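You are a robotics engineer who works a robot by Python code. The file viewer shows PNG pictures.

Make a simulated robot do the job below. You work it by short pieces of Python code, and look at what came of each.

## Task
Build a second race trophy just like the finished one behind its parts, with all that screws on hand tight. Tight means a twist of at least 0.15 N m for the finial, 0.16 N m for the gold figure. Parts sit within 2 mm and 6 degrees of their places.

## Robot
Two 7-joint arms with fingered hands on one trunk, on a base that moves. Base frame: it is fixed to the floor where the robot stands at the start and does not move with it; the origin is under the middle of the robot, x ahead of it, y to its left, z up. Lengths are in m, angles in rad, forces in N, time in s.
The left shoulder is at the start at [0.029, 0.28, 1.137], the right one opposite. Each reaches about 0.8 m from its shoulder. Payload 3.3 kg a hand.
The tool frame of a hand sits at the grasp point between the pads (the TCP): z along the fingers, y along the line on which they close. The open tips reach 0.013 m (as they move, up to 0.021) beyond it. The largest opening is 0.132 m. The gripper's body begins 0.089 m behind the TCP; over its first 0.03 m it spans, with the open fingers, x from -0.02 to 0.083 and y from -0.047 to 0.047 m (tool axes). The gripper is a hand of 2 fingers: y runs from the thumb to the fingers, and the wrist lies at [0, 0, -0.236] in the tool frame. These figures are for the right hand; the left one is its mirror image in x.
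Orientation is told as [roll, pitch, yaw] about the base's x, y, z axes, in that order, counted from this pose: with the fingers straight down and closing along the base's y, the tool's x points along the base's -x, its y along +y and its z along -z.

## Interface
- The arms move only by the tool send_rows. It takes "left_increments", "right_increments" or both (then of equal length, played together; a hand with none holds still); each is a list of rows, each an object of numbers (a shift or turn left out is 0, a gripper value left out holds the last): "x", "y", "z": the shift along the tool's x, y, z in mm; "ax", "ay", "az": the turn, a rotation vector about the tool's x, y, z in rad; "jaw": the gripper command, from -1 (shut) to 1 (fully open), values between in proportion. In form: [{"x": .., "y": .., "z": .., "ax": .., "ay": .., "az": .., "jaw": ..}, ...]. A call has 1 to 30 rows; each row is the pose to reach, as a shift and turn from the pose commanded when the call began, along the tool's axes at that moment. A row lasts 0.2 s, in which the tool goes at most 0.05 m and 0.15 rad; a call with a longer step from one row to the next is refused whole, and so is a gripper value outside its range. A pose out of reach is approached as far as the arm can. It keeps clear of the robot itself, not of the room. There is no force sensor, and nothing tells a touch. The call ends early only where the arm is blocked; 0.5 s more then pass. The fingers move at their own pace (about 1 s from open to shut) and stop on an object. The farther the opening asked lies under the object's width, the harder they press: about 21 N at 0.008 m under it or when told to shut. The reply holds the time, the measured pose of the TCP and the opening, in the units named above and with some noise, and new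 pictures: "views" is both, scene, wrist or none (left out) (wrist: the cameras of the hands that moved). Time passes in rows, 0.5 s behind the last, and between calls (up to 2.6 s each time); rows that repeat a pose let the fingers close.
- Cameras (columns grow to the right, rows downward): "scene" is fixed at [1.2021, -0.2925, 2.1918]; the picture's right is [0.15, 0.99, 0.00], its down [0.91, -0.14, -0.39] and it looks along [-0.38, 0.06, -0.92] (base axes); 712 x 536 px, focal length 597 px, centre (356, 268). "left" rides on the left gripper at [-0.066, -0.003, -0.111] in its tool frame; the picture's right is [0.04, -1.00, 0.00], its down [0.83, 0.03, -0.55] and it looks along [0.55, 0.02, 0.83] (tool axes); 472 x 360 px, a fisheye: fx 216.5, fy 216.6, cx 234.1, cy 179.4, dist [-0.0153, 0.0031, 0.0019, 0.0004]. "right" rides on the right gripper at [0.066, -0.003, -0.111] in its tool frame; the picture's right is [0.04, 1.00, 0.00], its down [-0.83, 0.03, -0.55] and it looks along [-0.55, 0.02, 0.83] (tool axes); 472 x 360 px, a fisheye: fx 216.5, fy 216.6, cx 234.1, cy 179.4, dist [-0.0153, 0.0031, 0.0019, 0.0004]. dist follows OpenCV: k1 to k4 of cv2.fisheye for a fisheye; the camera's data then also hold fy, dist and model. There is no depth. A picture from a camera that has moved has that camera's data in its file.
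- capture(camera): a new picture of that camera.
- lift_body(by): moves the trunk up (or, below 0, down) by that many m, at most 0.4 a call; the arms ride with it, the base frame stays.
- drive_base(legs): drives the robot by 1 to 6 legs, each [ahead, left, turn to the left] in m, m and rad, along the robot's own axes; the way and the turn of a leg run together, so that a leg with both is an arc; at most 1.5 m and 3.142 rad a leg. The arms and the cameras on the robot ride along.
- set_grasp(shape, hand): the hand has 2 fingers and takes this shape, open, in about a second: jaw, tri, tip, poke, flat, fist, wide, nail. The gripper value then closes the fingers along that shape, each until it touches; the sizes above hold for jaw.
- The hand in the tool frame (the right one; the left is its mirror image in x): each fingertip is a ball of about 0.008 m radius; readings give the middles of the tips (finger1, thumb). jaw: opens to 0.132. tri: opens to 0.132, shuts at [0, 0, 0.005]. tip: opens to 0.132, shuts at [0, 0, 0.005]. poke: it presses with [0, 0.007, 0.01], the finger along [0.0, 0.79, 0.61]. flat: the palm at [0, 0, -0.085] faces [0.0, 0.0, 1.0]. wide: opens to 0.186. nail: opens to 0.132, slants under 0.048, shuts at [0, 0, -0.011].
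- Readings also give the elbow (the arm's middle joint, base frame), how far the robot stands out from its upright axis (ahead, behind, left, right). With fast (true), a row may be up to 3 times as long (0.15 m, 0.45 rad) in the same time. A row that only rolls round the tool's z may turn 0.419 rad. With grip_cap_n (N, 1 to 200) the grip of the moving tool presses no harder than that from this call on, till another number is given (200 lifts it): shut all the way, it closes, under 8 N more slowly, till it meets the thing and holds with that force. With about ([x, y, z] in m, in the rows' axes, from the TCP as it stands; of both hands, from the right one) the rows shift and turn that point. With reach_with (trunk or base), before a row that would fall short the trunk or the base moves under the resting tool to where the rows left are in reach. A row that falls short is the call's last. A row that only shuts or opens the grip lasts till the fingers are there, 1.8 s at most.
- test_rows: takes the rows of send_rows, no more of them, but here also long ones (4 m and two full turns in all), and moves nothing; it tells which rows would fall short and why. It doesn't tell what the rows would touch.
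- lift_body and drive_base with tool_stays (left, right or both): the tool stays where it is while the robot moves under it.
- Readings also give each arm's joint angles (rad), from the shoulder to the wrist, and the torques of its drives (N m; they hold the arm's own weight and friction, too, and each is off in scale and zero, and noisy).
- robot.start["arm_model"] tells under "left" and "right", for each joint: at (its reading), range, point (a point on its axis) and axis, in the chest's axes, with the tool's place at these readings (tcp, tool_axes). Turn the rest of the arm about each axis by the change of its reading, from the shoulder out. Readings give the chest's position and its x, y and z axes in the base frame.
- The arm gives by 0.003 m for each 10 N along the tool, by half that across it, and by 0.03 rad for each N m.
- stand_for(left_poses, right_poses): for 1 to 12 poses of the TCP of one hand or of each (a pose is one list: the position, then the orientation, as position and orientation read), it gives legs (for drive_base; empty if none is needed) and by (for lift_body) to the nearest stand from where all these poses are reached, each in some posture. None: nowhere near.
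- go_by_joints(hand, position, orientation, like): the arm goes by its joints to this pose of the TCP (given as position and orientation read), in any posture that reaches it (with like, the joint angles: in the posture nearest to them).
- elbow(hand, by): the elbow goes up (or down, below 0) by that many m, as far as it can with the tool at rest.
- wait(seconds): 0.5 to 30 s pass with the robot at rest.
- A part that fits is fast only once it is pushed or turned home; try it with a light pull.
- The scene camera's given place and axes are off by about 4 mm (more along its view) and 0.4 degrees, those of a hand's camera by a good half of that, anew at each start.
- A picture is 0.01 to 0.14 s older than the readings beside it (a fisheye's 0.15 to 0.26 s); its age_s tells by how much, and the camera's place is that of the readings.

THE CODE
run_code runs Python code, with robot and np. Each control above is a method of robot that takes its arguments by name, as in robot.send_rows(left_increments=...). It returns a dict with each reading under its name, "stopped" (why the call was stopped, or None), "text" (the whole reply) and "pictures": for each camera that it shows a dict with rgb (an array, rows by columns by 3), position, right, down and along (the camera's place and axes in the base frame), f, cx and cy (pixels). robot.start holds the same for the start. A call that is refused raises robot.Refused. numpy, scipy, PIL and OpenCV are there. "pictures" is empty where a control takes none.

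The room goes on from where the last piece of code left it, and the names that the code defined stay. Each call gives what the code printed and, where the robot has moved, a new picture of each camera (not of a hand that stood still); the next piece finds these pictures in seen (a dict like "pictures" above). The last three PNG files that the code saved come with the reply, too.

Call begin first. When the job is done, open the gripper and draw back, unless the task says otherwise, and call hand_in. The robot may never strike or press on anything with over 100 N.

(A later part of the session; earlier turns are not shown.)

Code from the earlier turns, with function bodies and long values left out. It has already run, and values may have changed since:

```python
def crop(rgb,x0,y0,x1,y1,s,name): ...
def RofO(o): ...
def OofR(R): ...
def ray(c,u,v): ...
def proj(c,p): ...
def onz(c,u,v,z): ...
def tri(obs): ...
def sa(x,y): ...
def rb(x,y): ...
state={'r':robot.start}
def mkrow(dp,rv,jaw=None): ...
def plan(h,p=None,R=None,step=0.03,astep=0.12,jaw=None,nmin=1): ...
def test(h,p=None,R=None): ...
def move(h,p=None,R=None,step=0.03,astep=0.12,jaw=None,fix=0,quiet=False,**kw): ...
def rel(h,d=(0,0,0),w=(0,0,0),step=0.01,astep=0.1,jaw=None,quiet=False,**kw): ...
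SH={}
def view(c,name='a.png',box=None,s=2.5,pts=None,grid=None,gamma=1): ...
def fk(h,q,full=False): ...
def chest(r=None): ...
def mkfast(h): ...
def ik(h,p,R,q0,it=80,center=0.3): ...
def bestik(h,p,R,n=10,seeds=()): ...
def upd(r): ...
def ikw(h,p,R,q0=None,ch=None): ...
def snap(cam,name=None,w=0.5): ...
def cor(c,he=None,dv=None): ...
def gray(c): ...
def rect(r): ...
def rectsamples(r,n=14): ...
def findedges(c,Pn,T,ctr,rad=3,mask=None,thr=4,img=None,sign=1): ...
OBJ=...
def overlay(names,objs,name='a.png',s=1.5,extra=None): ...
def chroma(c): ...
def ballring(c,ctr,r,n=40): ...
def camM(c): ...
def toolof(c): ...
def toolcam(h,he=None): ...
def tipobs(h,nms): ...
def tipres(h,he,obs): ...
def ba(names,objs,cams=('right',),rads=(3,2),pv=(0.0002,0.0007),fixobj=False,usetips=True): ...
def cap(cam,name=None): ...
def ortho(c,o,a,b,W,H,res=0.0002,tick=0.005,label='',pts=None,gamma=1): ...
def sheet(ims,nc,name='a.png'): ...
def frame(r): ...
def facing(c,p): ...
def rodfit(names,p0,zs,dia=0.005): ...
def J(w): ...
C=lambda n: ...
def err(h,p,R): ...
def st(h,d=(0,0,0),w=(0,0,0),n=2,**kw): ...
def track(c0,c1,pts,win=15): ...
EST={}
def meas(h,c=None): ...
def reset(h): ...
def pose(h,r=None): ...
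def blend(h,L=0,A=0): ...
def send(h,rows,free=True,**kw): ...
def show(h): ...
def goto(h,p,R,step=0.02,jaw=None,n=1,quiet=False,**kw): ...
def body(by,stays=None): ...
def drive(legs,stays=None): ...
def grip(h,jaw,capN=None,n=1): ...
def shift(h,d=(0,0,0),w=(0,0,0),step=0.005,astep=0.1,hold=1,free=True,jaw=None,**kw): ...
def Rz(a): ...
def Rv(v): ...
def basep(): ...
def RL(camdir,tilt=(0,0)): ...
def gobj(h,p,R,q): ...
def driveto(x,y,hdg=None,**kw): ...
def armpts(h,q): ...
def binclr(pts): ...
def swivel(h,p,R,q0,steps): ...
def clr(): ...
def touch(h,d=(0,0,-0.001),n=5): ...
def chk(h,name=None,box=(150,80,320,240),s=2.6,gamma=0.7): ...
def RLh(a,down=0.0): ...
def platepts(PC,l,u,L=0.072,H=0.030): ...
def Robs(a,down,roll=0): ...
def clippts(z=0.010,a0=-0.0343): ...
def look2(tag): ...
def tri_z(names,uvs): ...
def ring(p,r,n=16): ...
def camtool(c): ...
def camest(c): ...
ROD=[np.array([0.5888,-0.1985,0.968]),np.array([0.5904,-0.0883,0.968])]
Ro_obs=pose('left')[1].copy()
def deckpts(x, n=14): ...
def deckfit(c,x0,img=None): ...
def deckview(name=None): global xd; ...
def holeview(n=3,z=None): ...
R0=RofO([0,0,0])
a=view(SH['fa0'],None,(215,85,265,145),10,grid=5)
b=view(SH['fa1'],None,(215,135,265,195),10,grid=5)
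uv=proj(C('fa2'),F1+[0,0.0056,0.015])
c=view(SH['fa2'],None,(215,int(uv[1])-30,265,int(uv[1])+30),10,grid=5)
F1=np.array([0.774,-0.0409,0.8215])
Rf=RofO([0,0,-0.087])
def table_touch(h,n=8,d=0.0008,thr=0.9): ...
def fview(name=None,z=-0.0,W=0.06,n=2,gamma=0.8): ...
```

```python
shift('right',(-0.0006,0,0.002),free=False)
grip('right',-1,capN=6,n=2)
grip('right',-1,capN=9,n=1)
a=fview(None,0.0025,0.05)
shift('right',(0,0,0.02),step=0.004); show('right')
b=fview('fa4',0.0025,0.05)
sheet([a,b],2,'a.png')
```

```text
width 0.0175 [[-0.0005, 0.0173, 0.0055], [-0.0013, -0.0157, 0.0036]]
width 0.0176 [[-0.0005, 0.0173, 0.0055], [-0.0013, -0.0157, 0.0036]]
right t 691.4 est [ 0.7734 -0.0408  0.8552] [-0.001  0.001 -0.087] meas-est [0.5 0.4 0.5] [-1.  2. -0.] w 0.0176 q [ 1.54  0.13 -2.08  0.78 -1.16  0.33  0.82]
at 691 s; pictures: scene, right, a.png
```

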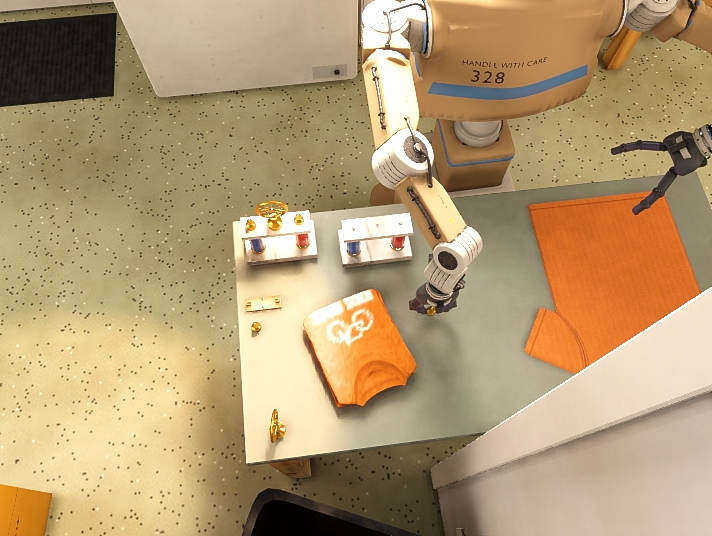

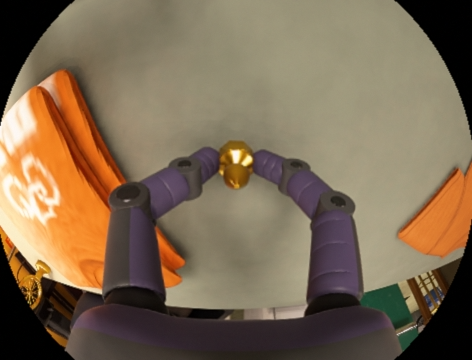

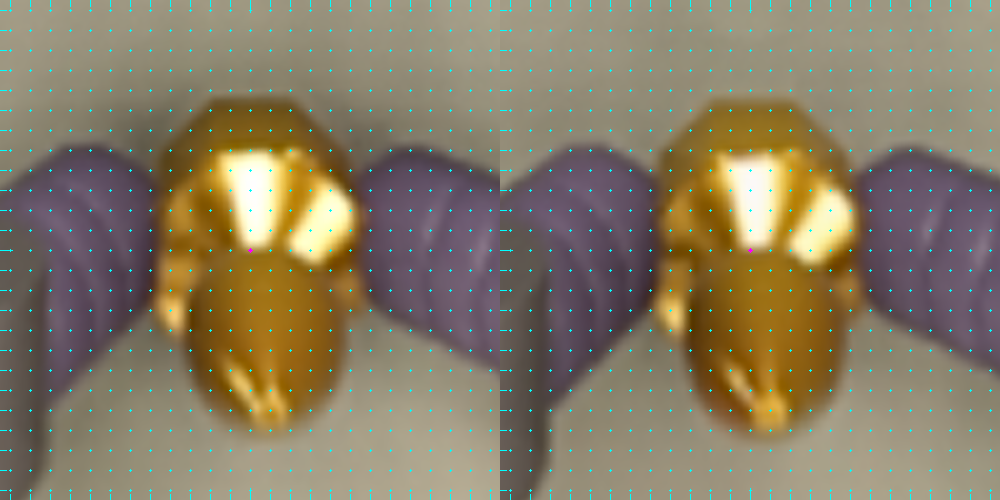

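```python
move('right',(0.74,-0.06,0.96),R0,step=0.015)
body(0.11)
driveto(0.225,0.02,0)
show('right'); show('left')
for y_ in (-0.1985,-0.0883):
  for z in (1.0,0.97):
    q,e,m,el=ikw('right',(0.589,y_,z),R0); print(np.round(q,2),round(e,4),round(m,2),np.round(el,3))
sheet([fview('fa5',0.0025,0.05)],1,'a.png')
```

```text
right t 694.2 est [ 0.7401 -0.0598  0.9602] [-0.     0.001 -0.   ] meas-est [0.1 0.2 0.2] [-1.  6. -2.] w 0.0176 q [ 1.83  0.36 -2.02  1.29 -1.28  0.32  0.93]
chest [0.2767, 0.1883, 1.3629]
base [0.2272, 0.0205, -0.001] chest [0.2313, 0.0229, 1.3627]
right t 698.5 est [ 0.6965 -0.2232  1.0695] [-0.003 -0.001 -0.001] meas-est [0. 0. 0.] [0. 0. 0.] w 0.0176 q [ 1.7   0.39 -1.77  1.22 -1.46  0.16  0.83]
left t 698.5 est [0.5659 0.235  1.1854] [-0.     0.75   1.571] meas-est [0. 0. 0.] [0. 0. 0.] w 0.1315 q [ 1.18  1.03 -0.74  2.02 -1.46  0.45 -0.52]
[ 1.69  0.49 -2.    1.84 -1.18 -0.    1.33] 0.0 0.29 [ 0.518 -0.369  1.383]
[ 1.58  0.49 -1.98  1.78 -1.17 -0.07  1.28] 0.0 0.3 [ 0.519 -0.368  1.356]
[ 1.68  0.13 -1.99  1.66 -1.15  0.07  1.52] 0.0 0.31 [ 0.541 -0.267  1.385]
[ 1.58  0.13 -1.98  1.59 -1.16  0.    1.47] 0.0 0.31 [ 0.541 -0.266  1.357]
at 699 s; pictures: scene, right, left, a.png
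```

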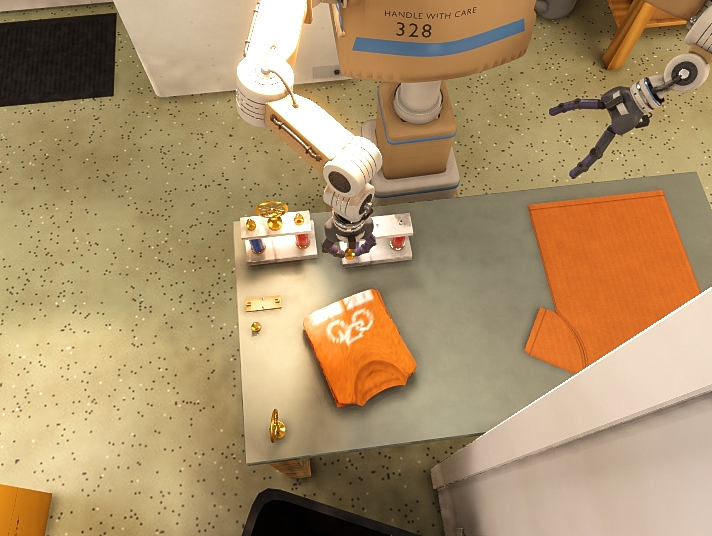

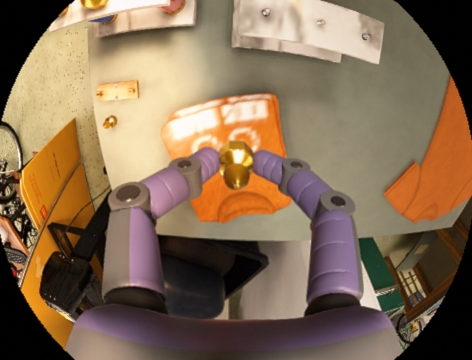

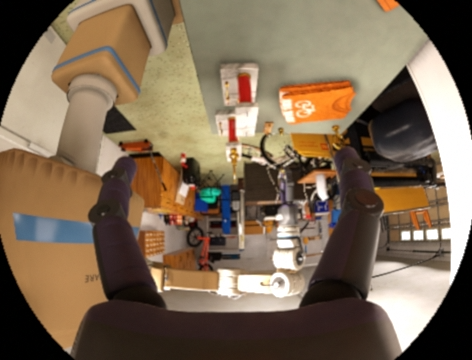

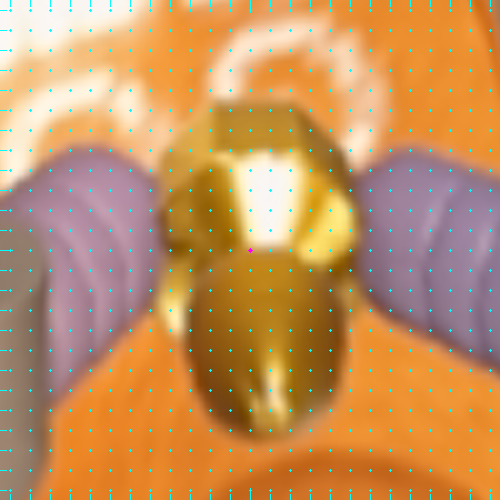

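```python
goto('left',(0.60,0.04,0.985),Ro_obs,step=0.04)
goto('right',(0.5888,-0.1985,1.03),R0,step=0.015)
goto('right',(0.5888,-0.1985,1.008),R0,step=0.008)
def roll(h,ang,dz=0.0,astep=0.3,hold=1,free=True,**kw):
    """turn about the tool's z (positive = clockwise seen from above), going dz along the tool"""
    n=int(np.ceil(abs(ang)/astep)); out=None; k0=0
    while k0<n:
        m=min(n-k0,int(3.0/(abs(ang)/n)))
        rows=[{'az':float(ang*(i+1)/n),'z':float(dz*1e3*(i+1)/n)} for i in range(m)]
        k0+=m
        if k0>=n: rows+=[rows[-1]]*hold
        out=send(h,rows,free=free,**kw)
        if out.get('stopped'): print('stopped',out['stopped']); break
    return out
def tipview(tipz=0.969,W=0.03,name=None):
    upd(robot.wait(seconds=0.5)); cs=[cap('right',name) for i in range(2)]; p,R=pose('right')
    return ortho([camtool(c) for c in cs],(0,0,p[2]-tipz),(0,1,0),(1,0,0),W,W,res=W/300,tick=0.002,gamma=0.9,label='%.2f'%OofR(R)[2])
ims=[tipview(name='t0')]; show('right')
for a_ in (np.pi/2,np.pi/2,0.9):
    roll('right',-a_); ims.append(tipview()); show('right')
sheet(ims,4,'a.png')
```

```text
left t 701.9 est [0.6001 0.04   0.9854] [-0.001  0.751  1.569] meas-est [ 0.1 -0.   0.5] [ 2. -0.  1.] w 0.1315 q [ 0.98  0.45 -1.25  1.57 -0.97 -0.07 -0.73]
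right t 704.4 est [ 0.5882 -0.1988  1.0297] [-0.    -0.001 -0.   ] meas-est [-1.  -0.4 -0.4] [-1. -1. -1.] w 0.0176 q [ 1.78  0.5  -1.99  1.92 -1.21  0.06  1.39]
right t 705.9 est [ 0.5887 -0.1986  1.0079] [-0.    -0.001  0.   ] meas-est [-0.2 -0.2 -0.1] [-0. -2.  0.] w 0.0176 q [ 1.73  0.49 -2.01  1.88 -1.18  0.02  1.37]
right t 706.4 est [ 0.5887 -0.1986  1.0079] [-0.    -0.001  0.   ] meas-est [-0.2 -0.4 -0.1] [-0. -2.  0.] w 0.0176 q [ 1.73  0.49 -2.01  1.88 -1.18  0.02  1.37]
right t 708.6 est [ 0.5889 -0.1983  1.0086] [-0.002  0.001  1.571] meas-est [-0.2  0.1 -0.1] [-1. -2. -3.] w 0.0176 q [ 1.85  0.43 -2.2   1.9  -1.01  0.08 -0.15]
right t 710.7 est [ 0.5891 -0.1988  1.0079] [ 0.001 -0.001 -3.14 ] meas-est [-0.3  1.   0.4] [-0.  2. -3.] w 0.0176 q [ 1.85  0.43 -2.2   1.9  -1.01  0.08 -1.73]
right t 712.4 est [ 0.5895 -0.1985  1.0081] [-0.    0.   -2.24] meas-est [-0.6  0.3 -0.7] [ 3. -0. -1.] w 0.0176 q [ 1.86  0.42 -2.24  1.9  -0.97  0.08 -2.62]
at 712 s; pictures: scene, right, left, a.png
```

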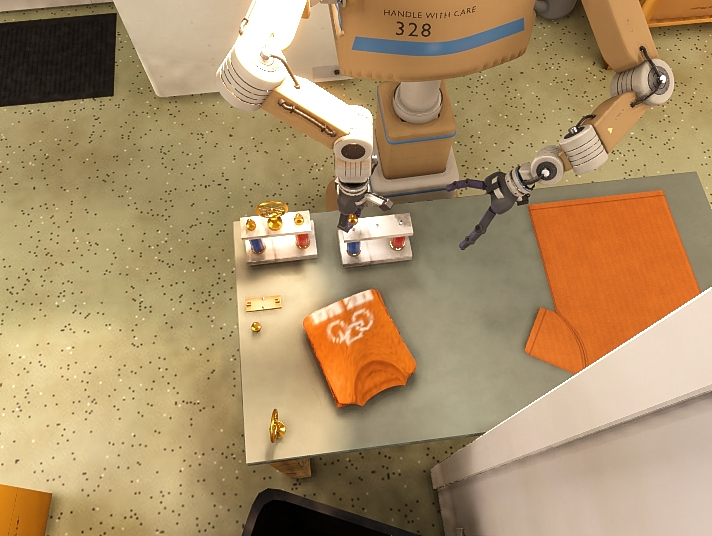

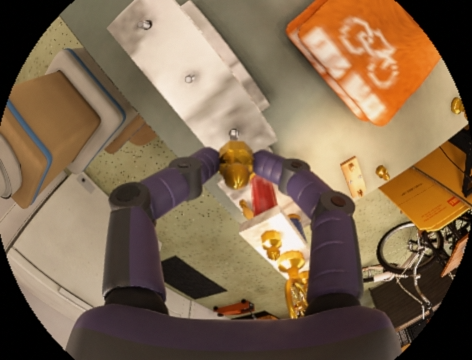

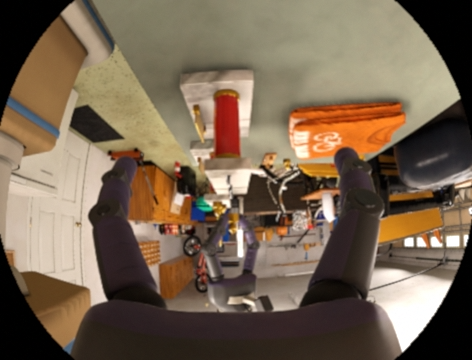

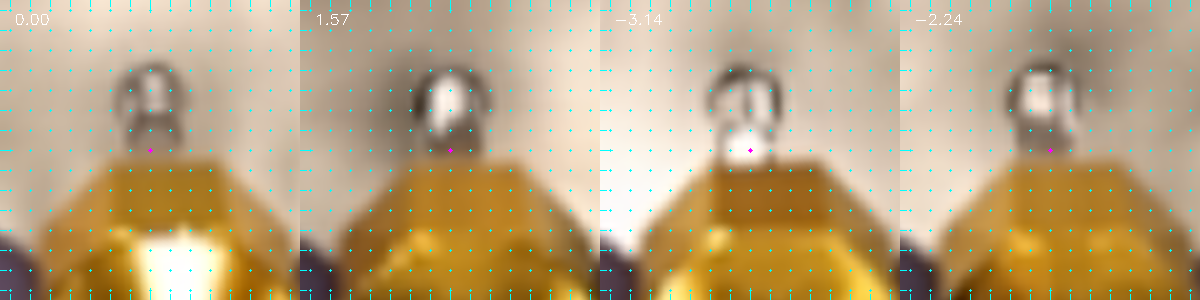

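```python
goto('left',(0.625,-0.01,0.945),Ro_obs,step=0.02)
shift('right',(-0.0005,0.00035,0))
a=tipview()
shift('right',(0,0,-0.021),step=0.005)
touch('right',(0,0,-0.001),8)
def sideview(rod,W=0.07,n=2):
    cl=[camest(cap('left')) for i in range(n)]
    return ortho(cl,np.array([rod[0],rod[1],0.975]),(1,0,0),(0,0,1),W,W,res=W/500,gamma=0.8)
sheet([fview('fa6',0.0025,0.05),sideview(ROD[0])],2,'a.png'); sheet([a],1,'b.png')
```

```text
left t 714.8 est [ 0.6251 -0.0099  0.9448] [-0.001  0.751  1.569] meas-est [ 0.3  0.3 -0.3] [3. 1. 1.] w 0.1315 q [ 0.98  0.23 -1.33  1.22 -0.88 -0.02 -0.88]
[ 0.5888 -0.1982  0.9862] [ 0.1 -0.2 -0.3] [[-0.0005, 0.0173, 0.0055], [-0.0013, -0.0157, 0.0036]] [11.93, -0.21, 4.66, -0.33, 0.01, 0.04, -0.04]
[ 0.5888 -0.1982  0.9852] [ 0.4 -0.4  0.2] [[-0.0005, 0.0173, 0.0055], [-0.0013, -0.0157, 0.0036]] [11.86, 0.14, 4.48, -0.26, 0.07, 0.09, -0.1]
[ 0.5888 -0.1982  0.9842] [0.1 0.4 0.4] [[-0.0005, 0.0173, 0.0055], [-0.0013, -0.0157, 0.0036]] [11.96, 0.01, 4.67, -0.14, 0.01, 0.0, -0.1]
[ 0.5888 -0.1982  0.9832] [0.6 1.3 0.8] [[-0.0005, 0.0173, 0.0055], [-0.0013, -0.0157, 0.0036]] [12.07, -0.16, 4.45, -0.22, 0.08, -0.06, -0.09]
[ 0.5888 -0.1982  0.9822] [-0.6 -0.4  0.2] [[-0.0005, 0.0173, 0.0055], [-0.0013, -0.0157, 0.0036]] [11.98, 0.71, 4.56, 0.04, 0.05, -0.03, -0.03]
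[ 0.5888 -0.1982  0.9812] [ 1.  -0.5  0.4] [[-0.0005, 0.0173, 0.0055], [-0.0013, -0.0157, 0.0036]] [12.15, 0.26, 4.48, -0.19, 0.02, -0.01, -0.05]
[ 0.5888 -0.1982  0.9802] [-0.  -0.2  0.2] [[-0.0005, 0.0173, 0.0055], [-0.0013, -0.0157, 0.0036]] [12.0, 0.56, 4.27, 0.17, -0.11, -0.02, -0.03]
[ 0.5888 -0.1982  0.9792] [ 0.2 -0.2  0.7] [[-0.0005, 0.0173, 0.0055], [-0.0013, -0.0157, 0.0036]] [11.76, -0.03, 4.16, -0.51, -0.14, -0.05, -0.12]
at 722 s; pictures: scene, right, left, a.png, b.png
```

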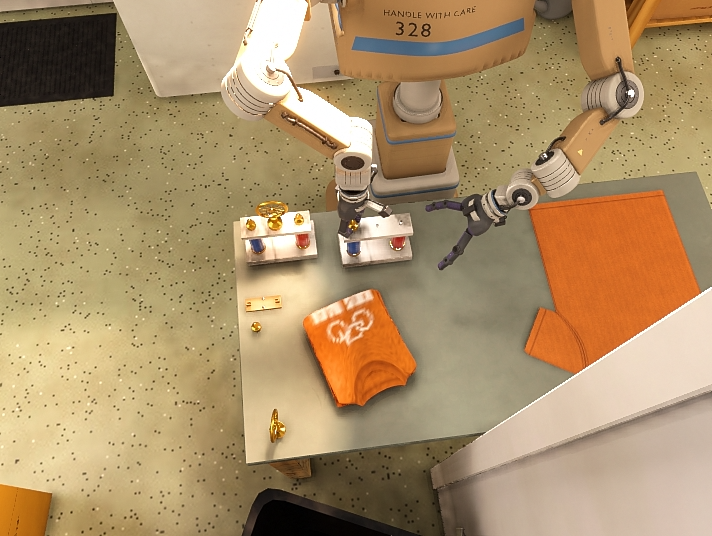

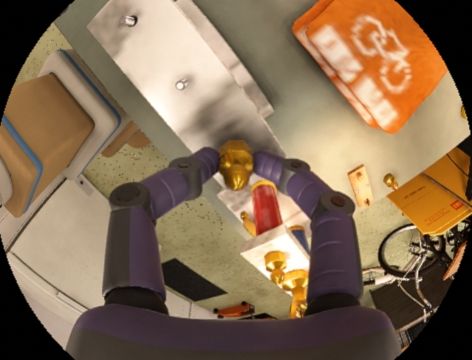

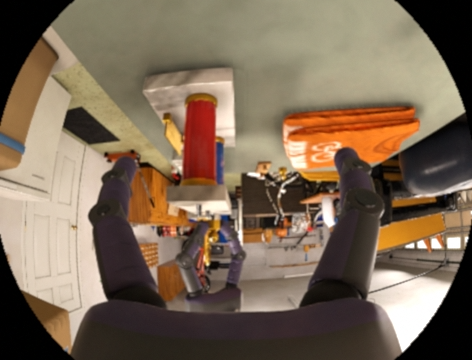

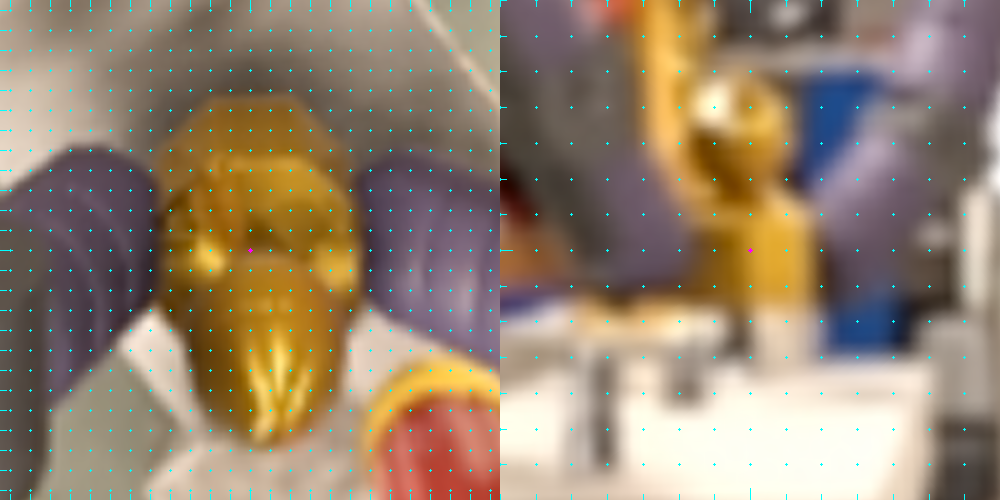

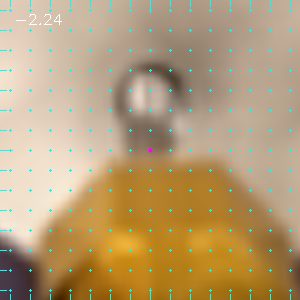

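```python
def rd(h='right',n=4):
    P_=[];T_=[];Q_=[]
    for i in range(n):
        r=upd(robot.wait(seconds=0.5)); P_.append(meas(h)[0]); T_.append(r[h+'_joint torques']); Q_.append(r[h+'_joint angles'])
    d=(np.mean(P_,0)-EST[h][0])*1e3; T_=np.mean(T_,0)
    print('est',np.round(EST[h][0],4),'d',np.round(d,1),'tq',np.round(T_,2),'t7 %.3f'%T_[6],'q7 %.3f'%np.mean(Q_,0)[6],'w',r[h+'_gripper_width']); return d,T_
rd()
shift('right',(0,0,-0.001),free=False); rd()
shift('right',(0,0,-0.001),free=False); rd()
sheet([fview('fa6',0.0025,0.05),sideview(ROD[0])],2,'a.png')
```

```text
est [ 0.5888 -0.1982  0.9792] d [ 0.  -0.5  0.6] tq [12.25  0.5   4.18 -0.37 -0.26 -0.11 -0.08] t7 -0.082 q7 -2.646 w 0.0176
est [ 0.5888 -0.1982  0.9782] d [-0.  -0.  -0.4] tq [12.2   0.47  4.12 -0.36 -0.3  -0.13 -0.09] t7 -0.090 q7 -2.649 w 0.0176
est [ 0.5888 -0.1982  0.9772] d [0.3 0.1 1.2] tq [12.25  0.41  4.25 -0.35 -0.25 -0.08 -0.08] t7 -0.080 q7 -2.648 w 0.0176
at 729 s; pictures: scene, a.png
```

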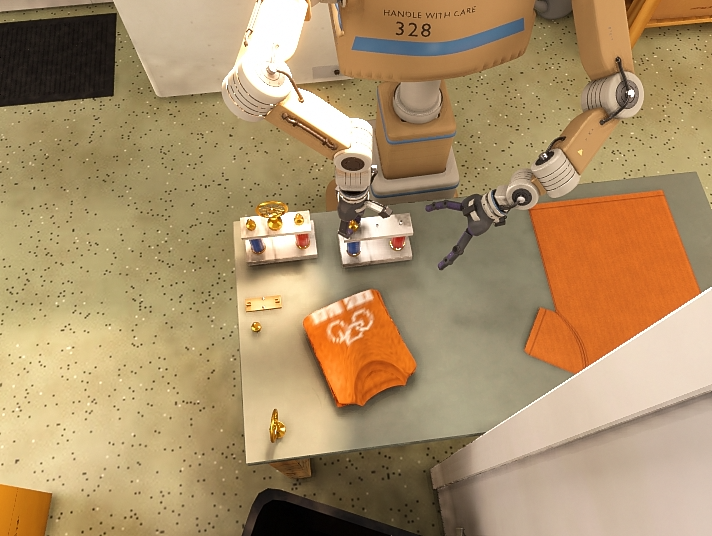

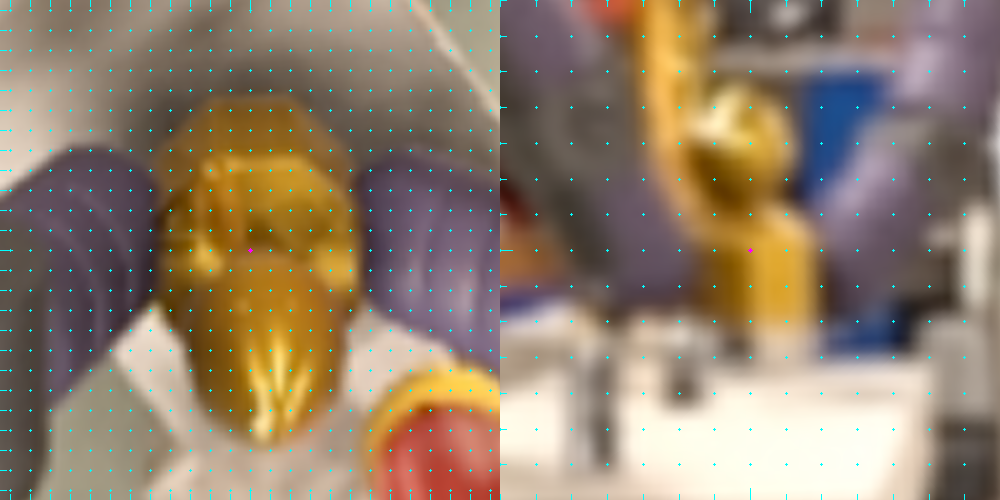

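```python
ims=[]
for i in range(4):
    shift('right',(0,0,-0.001),free=False); d,T_=rd(n=3); ims.append(sideview(ROD[0],W=0.05)[:, 100:400])
    if T_[0]<11.5: break
sheet(ims,4,'b.png')
sheet([fview('fa6',0.0025,0.05)],1,'a.png')
```

```text
est [ 0.5888 -0.1982  0.9762] d [ 0.1  0.1 -0.2] tq [11.78  0.59  3.84  0.19 -0.47  0.25 -0.08] t7 -0.077 q7 -2.648 w 0.0176
est [ 0.5888 -0.1982  0.9752] d [ 0.7  0.6 -0.1] tq [12.19  0.59  4.09 -0.48 -0.3  -0.2  -0.09] t7 -0.090 q7 -2.649 w 0.0176
est [ 0.5888 -0.1982  0.9742] d [0.5 0.4 0.5] tq [11.08  0.61  3.2   0.12 -0.62  0.19 -0.08] t7 -0.080 q7 -2.649 w 0.0176
at 735 s; pictures: scene, b.png, a.png
```

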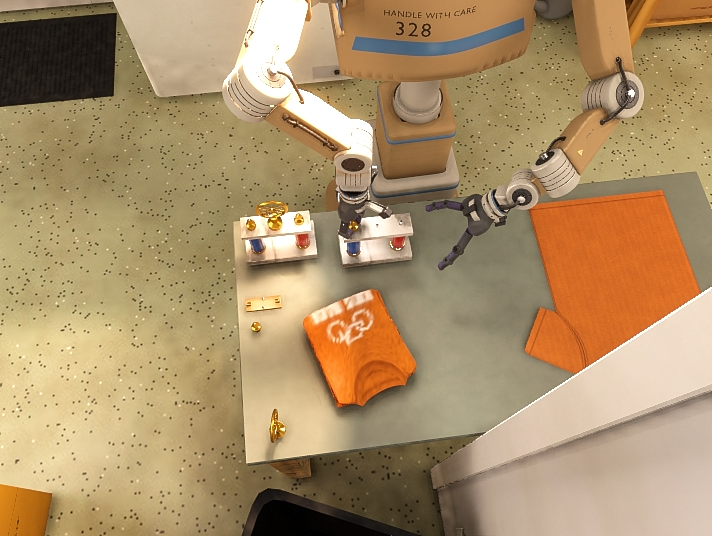

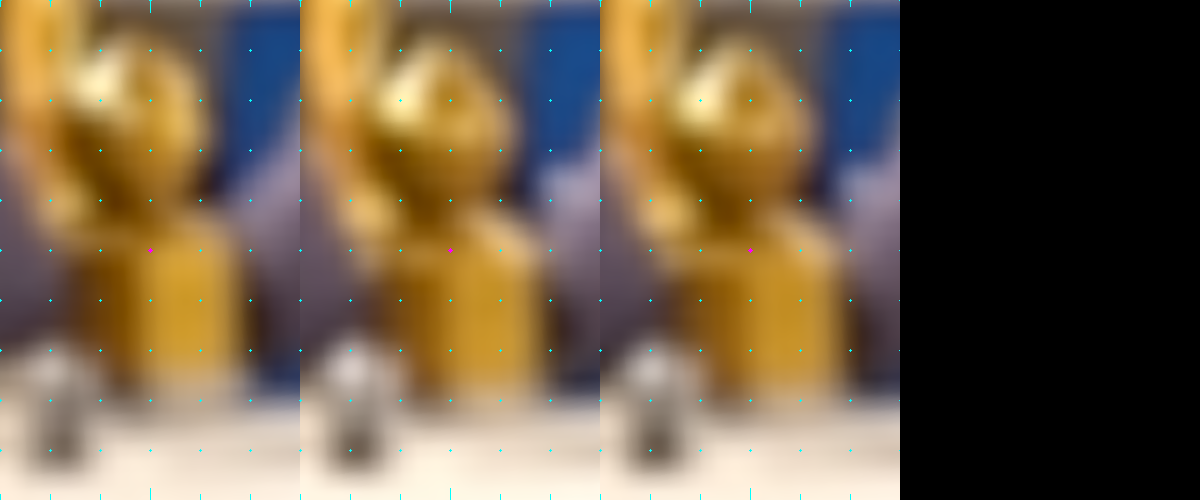

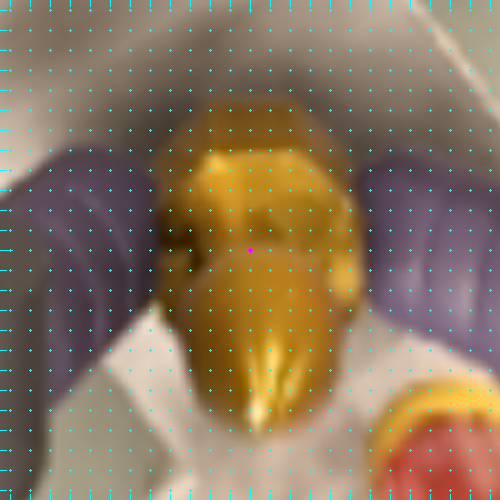

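```python
ims=[]
for i in range(5):
    roll('right',1.08,dz=0.00015,astep=0.2,free=False); d,T_=rd(n=2); ims.append(fview(None,0.0025,0.05)[:,120:380])
    if abs(T_[6]+0.08)>0.12: break
sheet(ims,5,'b.png')
sheet([sideview(ROD[0],W=0.05)],1,'a.png')
```

```text
est [ 0.5888 -0.1982  0.974 ] d [ 1.  -0.4  0.7] tq [11.06  0.1   4.14  0.93 -0.28  0.6  -0.08] t7 -0.080 q7 -1.621 w 0.0176
est [ 0.5888 -0.1982  0.9739] d [ 0.4 -0.7  0.6] tq [10.83  0.05  4.43  1.09 -0.27  0.64 -0.07] t7 -0.070 q7 -0.574 w 0.0176
est [ 0.5888 -0.1982  0.9737] d [-0.1 -1.   0.6] tq [11.9   0.71  4.84  0.27 -0.2  -0.2  -0.06] t7 -0.065 q7 0.473 w 0.0177
est [ 0.5888 -0.1982  0.9736] d [-0.3 -0.4  0.7] tq [12.88  0.89  5.46 -0.02 -0.16 -0.41 -0.08] t7 -0.085 q7 1.559 w 0.0176
est [ 0.5888 -0.1982  0.9734] d [ 0.2 -0.1  0.6] tq [12.34  0.99  5.08  0.12 -0.2  -0.36 -0.09] t7 -0.090 q7 2.617 w 0.0175
at 748 s; pictures: scene, right, b.png, a.png
```

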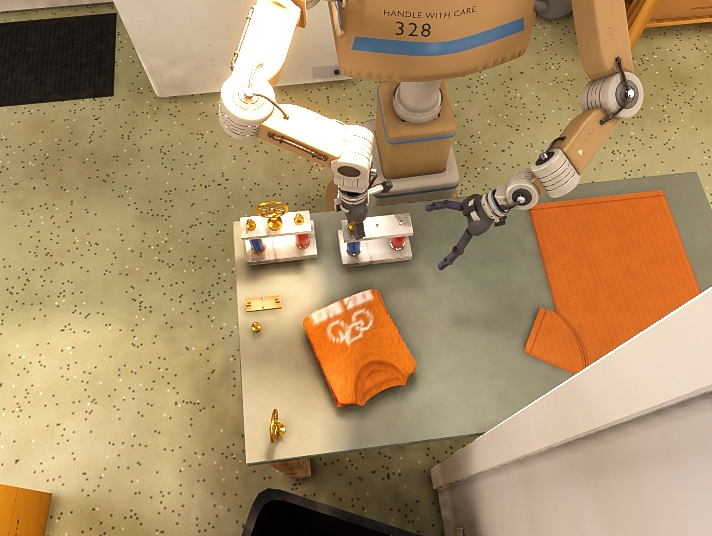

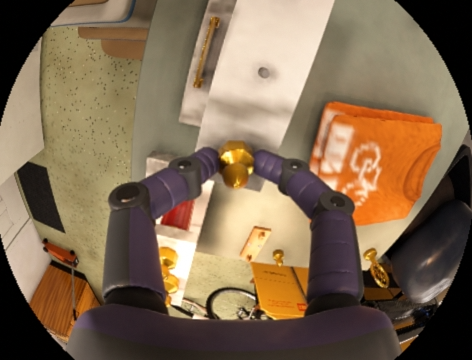

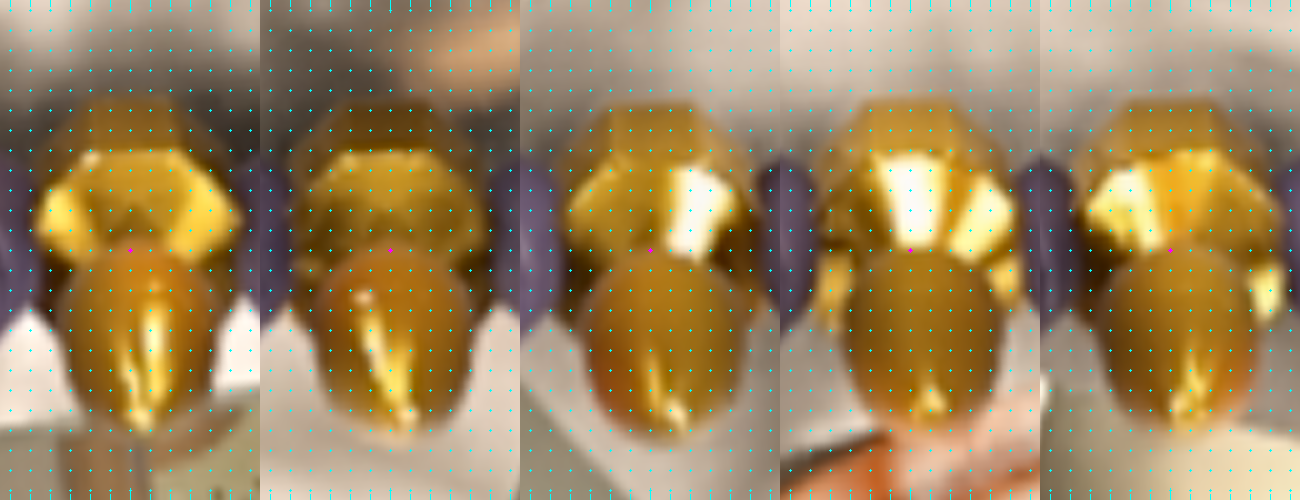

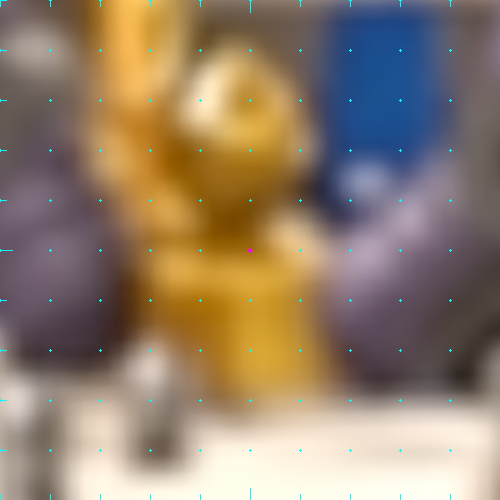

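```python
def regrip(back=7*np.pi/4,cap_=9,openw=0.036,dz=0):
    send('right',[{'jaw':J(openw)}]*2,free=False)
    roll('right',-back,dz=dz,astep=0.35,free=False)
    r=grip('right',-1,capN=cap_,n=2); return r
def turn(total=7*np.pi/4,nseg=7,pitch=0.001,lim=0.07,pics=True):
    ims=[]; done=0
    for i in range(nseg):
        r=roll('right',total/nseg,dz=pitch*total/nseg/(2*np.pi),astep=0.2,free=False); done+=total/nseg
        t_run=r['right_joint torques'][6]
        d,T_=rd(n=1)
        if pics: ims.append(fview(None,0.0025,0.05,n=1)[:,130:370])
        if abs((T_[6]+t_run)/2+0.08)>lim or r.get('stopped'): print('torque!',t_run,T_[6]); break
    return done,ims
regrip(); a=fview(None,0.0025,0.05)
done,ims=turn()
sheet(ims,4,'b.png'); sheet([a,sideview(ROD[0],W=0.05)],2,'a.png')
```

```text
width 0.0192 [[-0.0003, 0.0158, 0.0051], [0.0001, -0.0165, 0.0041]]
est [ 0.5888 -0.1982  0.9733] d [ 0.7  0.2 -0.4] tq [13.4   0.27  4.68 -0.37 -0.27 -0.27 -0.1 ] t7 -0.100 q7 -2.002 w 0.0192
est [ 0.5888 -0.1982  0.9732] d [-0.2 -0.2  1.3] tq [12.74  0.65  5.01  0.88 -0.44  0.47 -0.07] t7 -0.070 q7 -1.248 w 0.0191
est [ 0.5888 -0.1982  0.973 ] d [-0.8 -0.1  0.6] tq [13.01  0.29  5.46  1.09 -0.5   0.48 -0.12] t7 -0.120 q7 -0.497 w 0.0187
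est [ 0.5888 -0.1982  0.9729] d [-0.6 -0.1  1.4] tq [13.99  0.14  6.87  0.21  0.48 -0.38 -0.07] t7 -0.070 q7 0.279 w 0.0186
est [ 0.5888 -0.1982  0.9728] d [0.2 0.2 0.9] tq [14.24  0.    7.01  0.36  0.61 -0.38 -0.11] t7 -0.110 q7 1.040 w 0.0186
est [ 0.5888 -0.1982  0.9727] d [-0.  -0.2  0.4] tq [11.77  0.55  4.99  1.18 -0.36  0.57 -0.06] t7 -0.060 q7 1.855 w 0.019
est [ 0.5888 -0.1982  0.9725] d [-0.7 -0.5  1.6] tq [12.51 -0.02  5.89  0.77  0.16  0.32 -0.11] t7 -0.110 q7 2.627 w 0.019
at 769 s; pictures: scene, b.png, a.png
```

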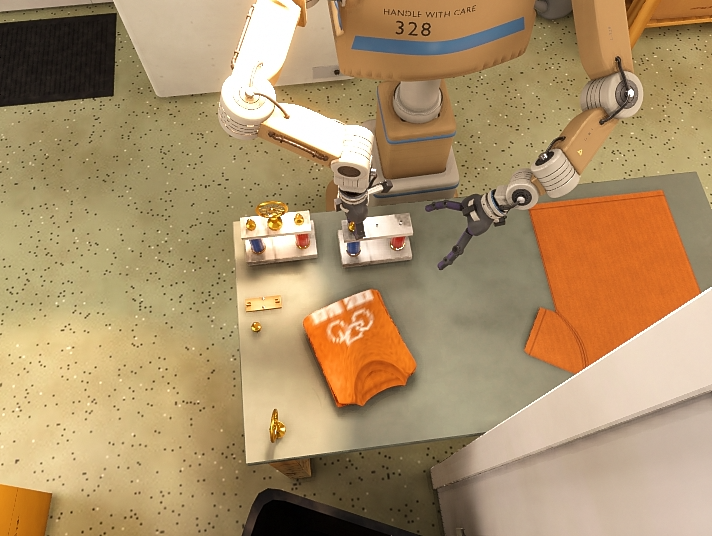

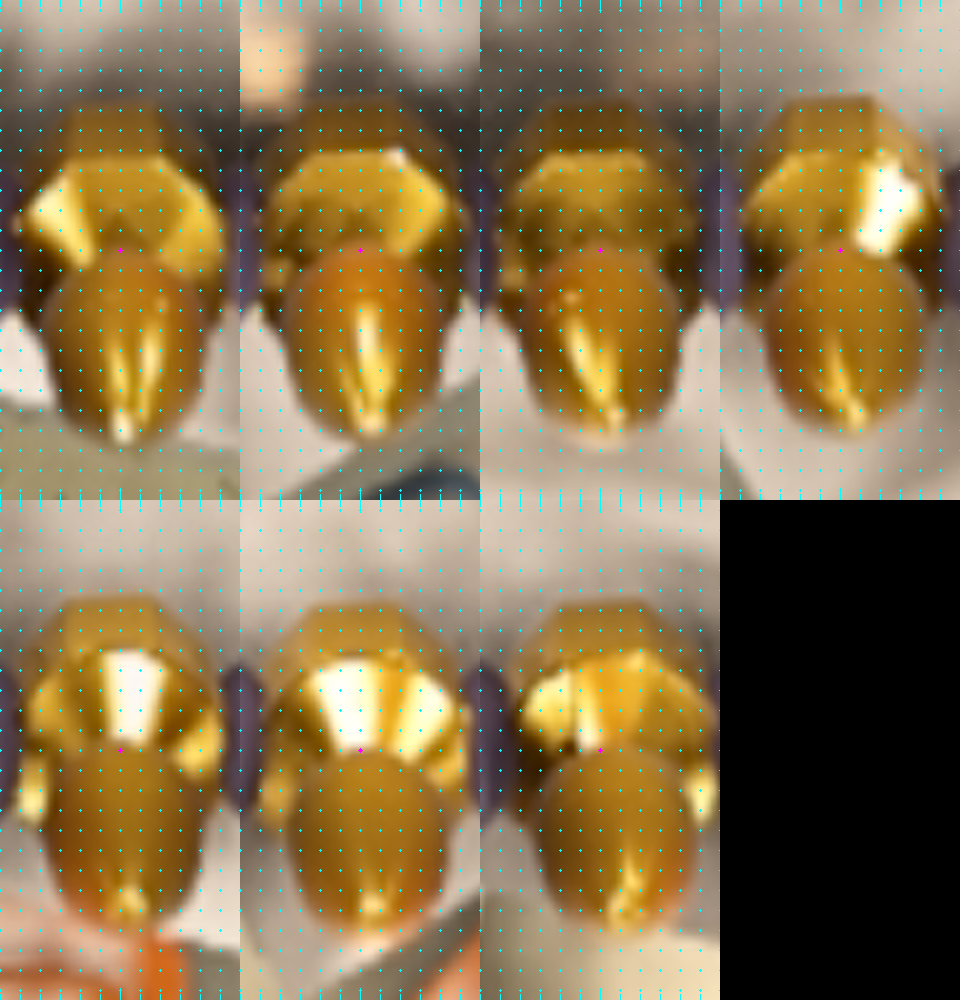

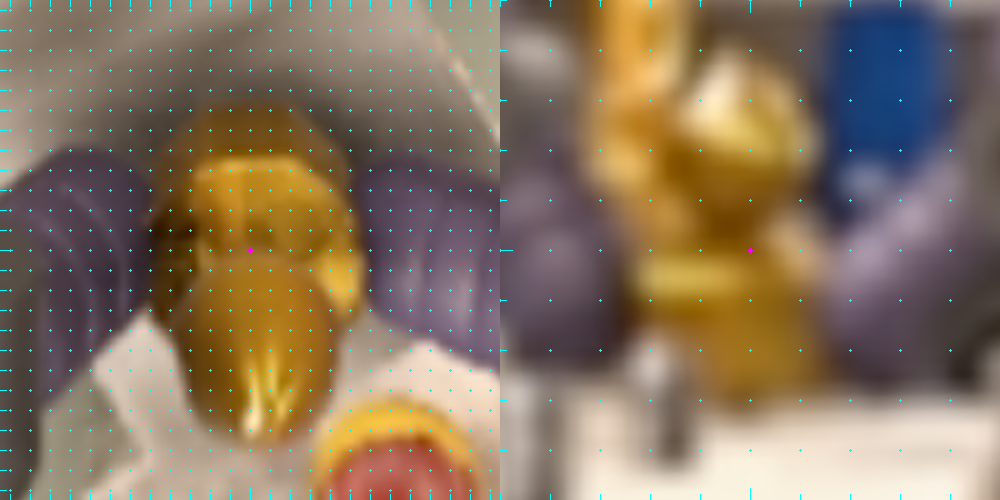

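```python
regrip(); a=fview(None,0.0025,0.05)
done,ims=turn(pitch=0.0008)
sheet(ims,4,'b.png'); sheet([a,sideview(ROD[0],W=0.05)],2,'a.png')
```

```text
width 0.0185 [[-0.0002, 0.0172, 0.0055], [0.0002, -0.017, 0.0041]]
est [ 0.5888 -0.1982  0.9724] d [0.2 0.5 1.2] tq [11.77 -0.43  5.33  1.    0.25  0.66 -0.07] t7 -0.070 q7 -2.007 w 0.0186
est [ 0.5888 -0.1982  0.9723] d [-0.9  0.1  1.1] tq [12.47 -0.57  5.83  1.06  0.44  0.49 -0.1 ] t7 -0.100 q7 -1.262 w 0.0189
est [ 0.5888 -0.1982  0.9722] d [-0.1  0.3  1.8] tq [12.37 -0.04  5.12  1.03 -0.14  0.35 -0.1 ] t7 -0.100 q7 -0.511 w 0.0189
est [ 0.5888 -0.1982  0.9721] d [0.1 0.3 1.8] tq [12.76  0.18  5.94  0.75  0.36 -0.01 -0.07] t7 -0.070 q7 0.253 w 0.019
est [ 0.5888 -0.1982  0.972 ] d [0.3 1.2 1.2] tq [12.52  0.13  6.09  0.9   0.49  0.03 -0.12] t7 -0.120 q7 1.042 w 0.0188
est [ 0.5888 -0.1982  0.9719] d [0.6 1.4 1.2] tq [12.67 -0.37  6.25  0.49  0.62  0.04 -0.11] t7 -0.110 q7 1.827 w 0.0189
est [ 0.5888 -0.1982  0.9718] d [0.5 0.2 0.8] tq [12.74  0.38  6.26  0.77  0.53  0.02 -0.11] t7 -0.110 q7 2.613 w 0.0187
at 789 s; pictures: scene, b.png, a.png
```

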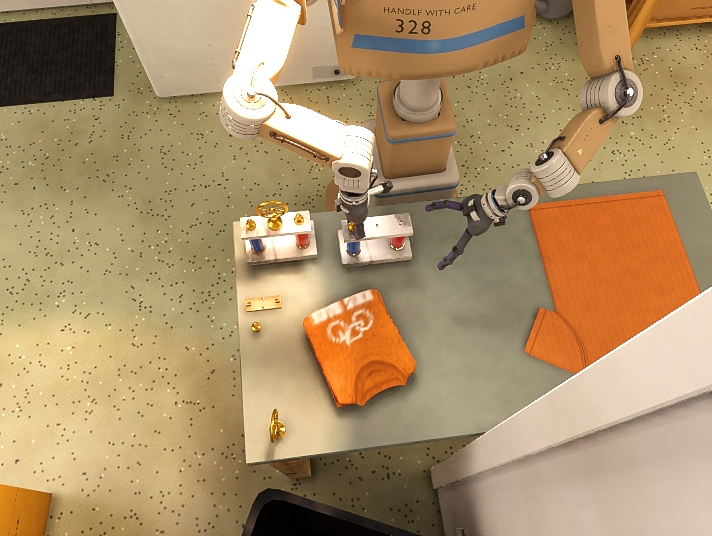

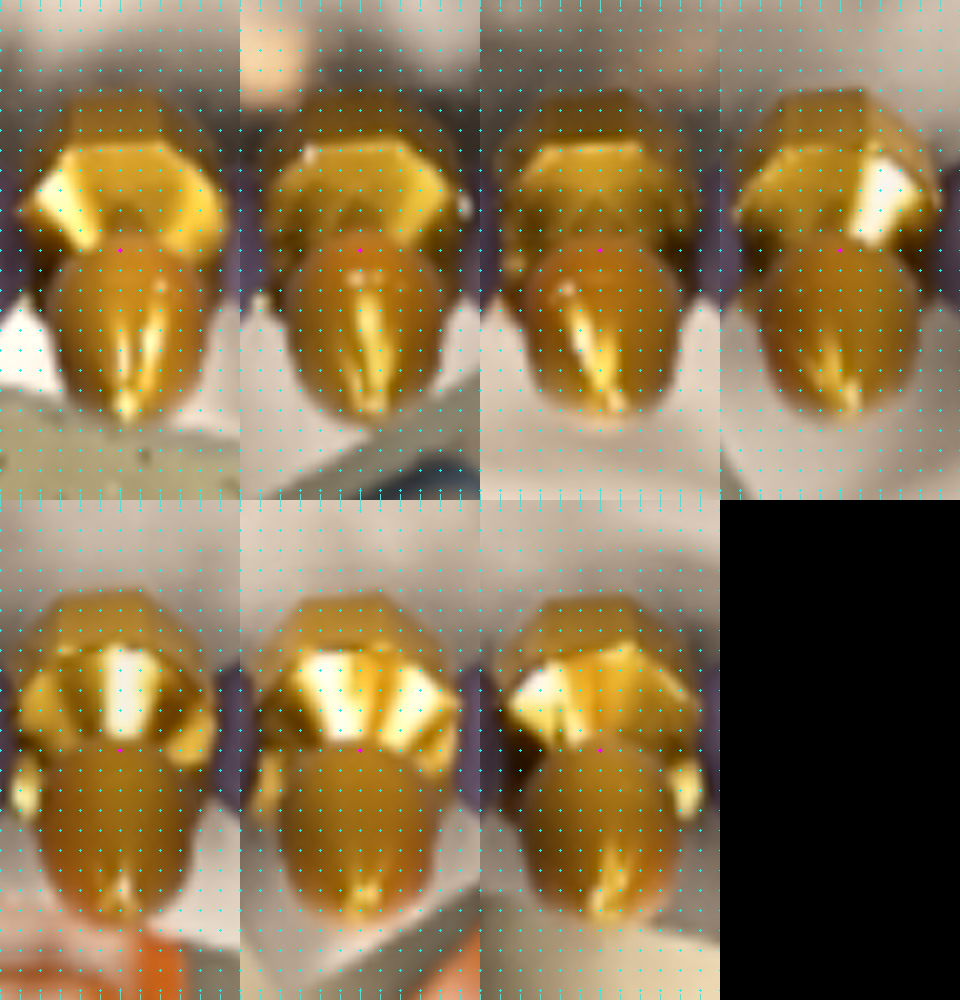

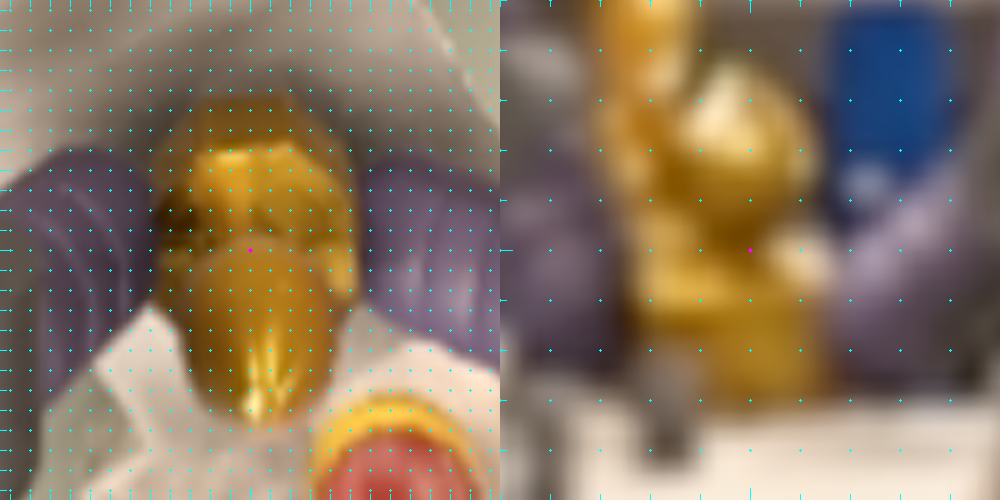

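```python
send('right',[{'jaw':J(0.036)}]*2,free=False)
roll('right',-np.pi*3/4,astep=0.35)
Rs=RL((0,1),(0,0.7))@np.eye(3); Rs=Rz(-0.0137)@Rs
move('left',(0.58,0.0,0.92),Rs,step=0.02)
goto('left',(0.579,-0.02,0.87),Rs,step=0.02)
cl=snap('left','s0'); cr=cap('right','s0r'); show('right')
B0,BA,BB=frame(OBJ['base'])
im=ortho(camest(cl),B0+BB*0.06,BA,BB*-1,0.16,0.1,res=0.00028,pts=list(rect(OBJ['base'])))
im2=ortho(camest(cr),OBJ['deck2'][:3]+[0,-0.02,0],(0,1,0),(-1,0,0),0.16,0.1,res=0.00028,pts=list(rect(OBJ['deck2'])))
sheet([im,im2],2,'a.png')
```

```text
left t 793.8 est [0.5805 0.0004 0.9199] [0.    0.701 1.557] meas-est [ 1.1  0.9 -0.2] [-4.  1. -1.] w 0.1315 q [ 0.88  0.29 -1.34  1.37 -0.86 -0.14 -0.87]
left t 795.3 est [ 0.5791 -0.0204  0.8703] [0.001 0.701 1.557] meas-est [ 0.2 -1.1  0.7] [-4.  2. -1.] w 0.1315 q [ 0.83  0.16 -1.41  1.11 -0.75 -0.08 -1.  ]
right t 795.8 est [ 0.5882 -0.1983  0.972 ] [ 0.004 -0.     1.002] meas-est [0.1 0.1 0.8] [ 0.  1. -4.] w 0.0371 q [ 1.68  0.44 -2.15  1.8  -1.03 -0.02  0.34]
at 796 s; pictures: scene, right, left, a.png
```

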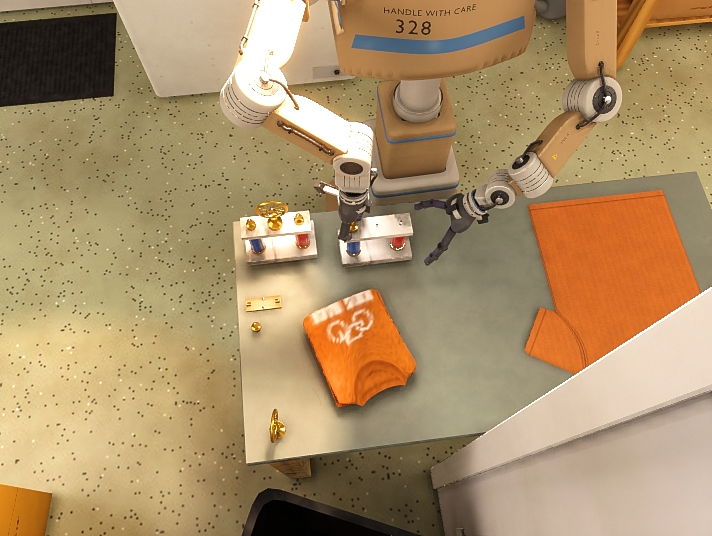

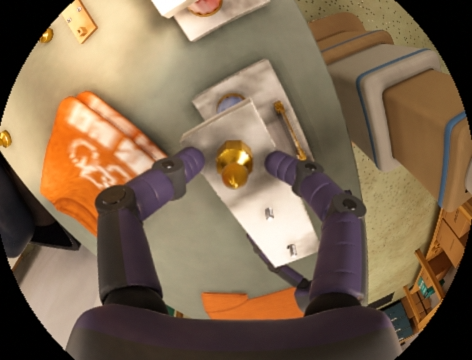

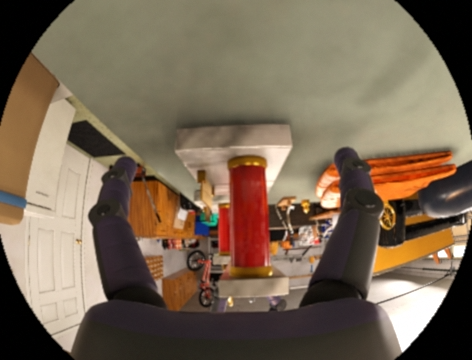

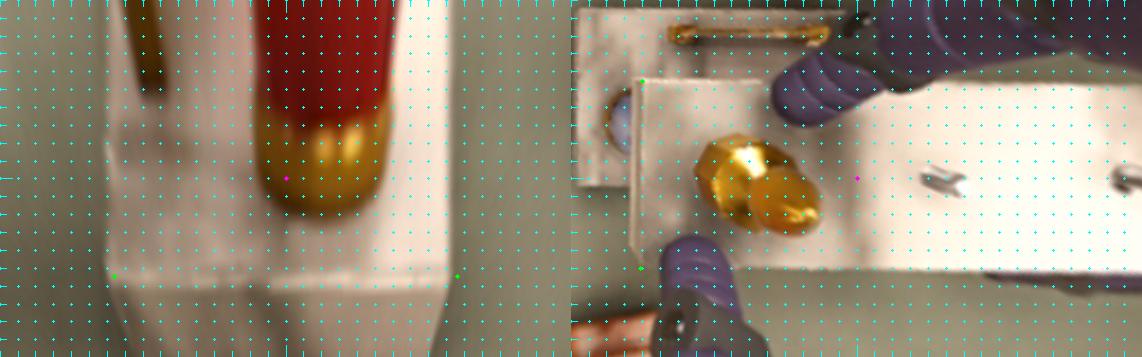

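```python
goto('left',(0.5778,-0.045,0.85),Rs,step=0.01)
goto('left',(0.5776,-0.068,0.8375),Rs,step=0.006)
print(state['r']['left_joint torques'])
a=chk('left','s1',box=(80,60,400,300),s=1.8)
grip('left',J(0.105),n=2)
b=chk('left','s2',box=(80,60,400,300),s=1.8)
sheet([a,b],2,'a.png')
```

```text
left t 797.6 est [ 0.5779 -0.0452  0.8501] [0.001 0.701 1.557] meas-est [ 0.5 -0.8  0.2] [-4.  2. -2.] w 0.1315 q [ 0.82  0.04 -1.44  0.93 -0.7  -0.04 -1.05]
left t 800.2 est [ 0.5775 -0.0677  0.8376] [-0.001  0.699  1.556] meas-est [-0.5  1.   0.5] [ 4. -5. -2.] w 0.1315 q [ 0.81 -0.07 -1.48  0.77 -0.66  0.   -1.08]
[10.34, -3.41, 3.52, 2.55, 0.49, 0.39, 0.07]
  t 800.2 w 0.1315 [[-0.0001, 0.0736, 0.0048], [0.0, -0.0738, 0.0053]]
width 0.105 [[0.0003, 0.0602, 0.0067], [0.0005, -0.0605, 0.0046]]
  t 801.6 w 0.105 [[0.0003, 0.0602, 0.0067], [0.0005, -0.0605, 0.0046]]
at 802 s; pictures: scene, left, a.png
```

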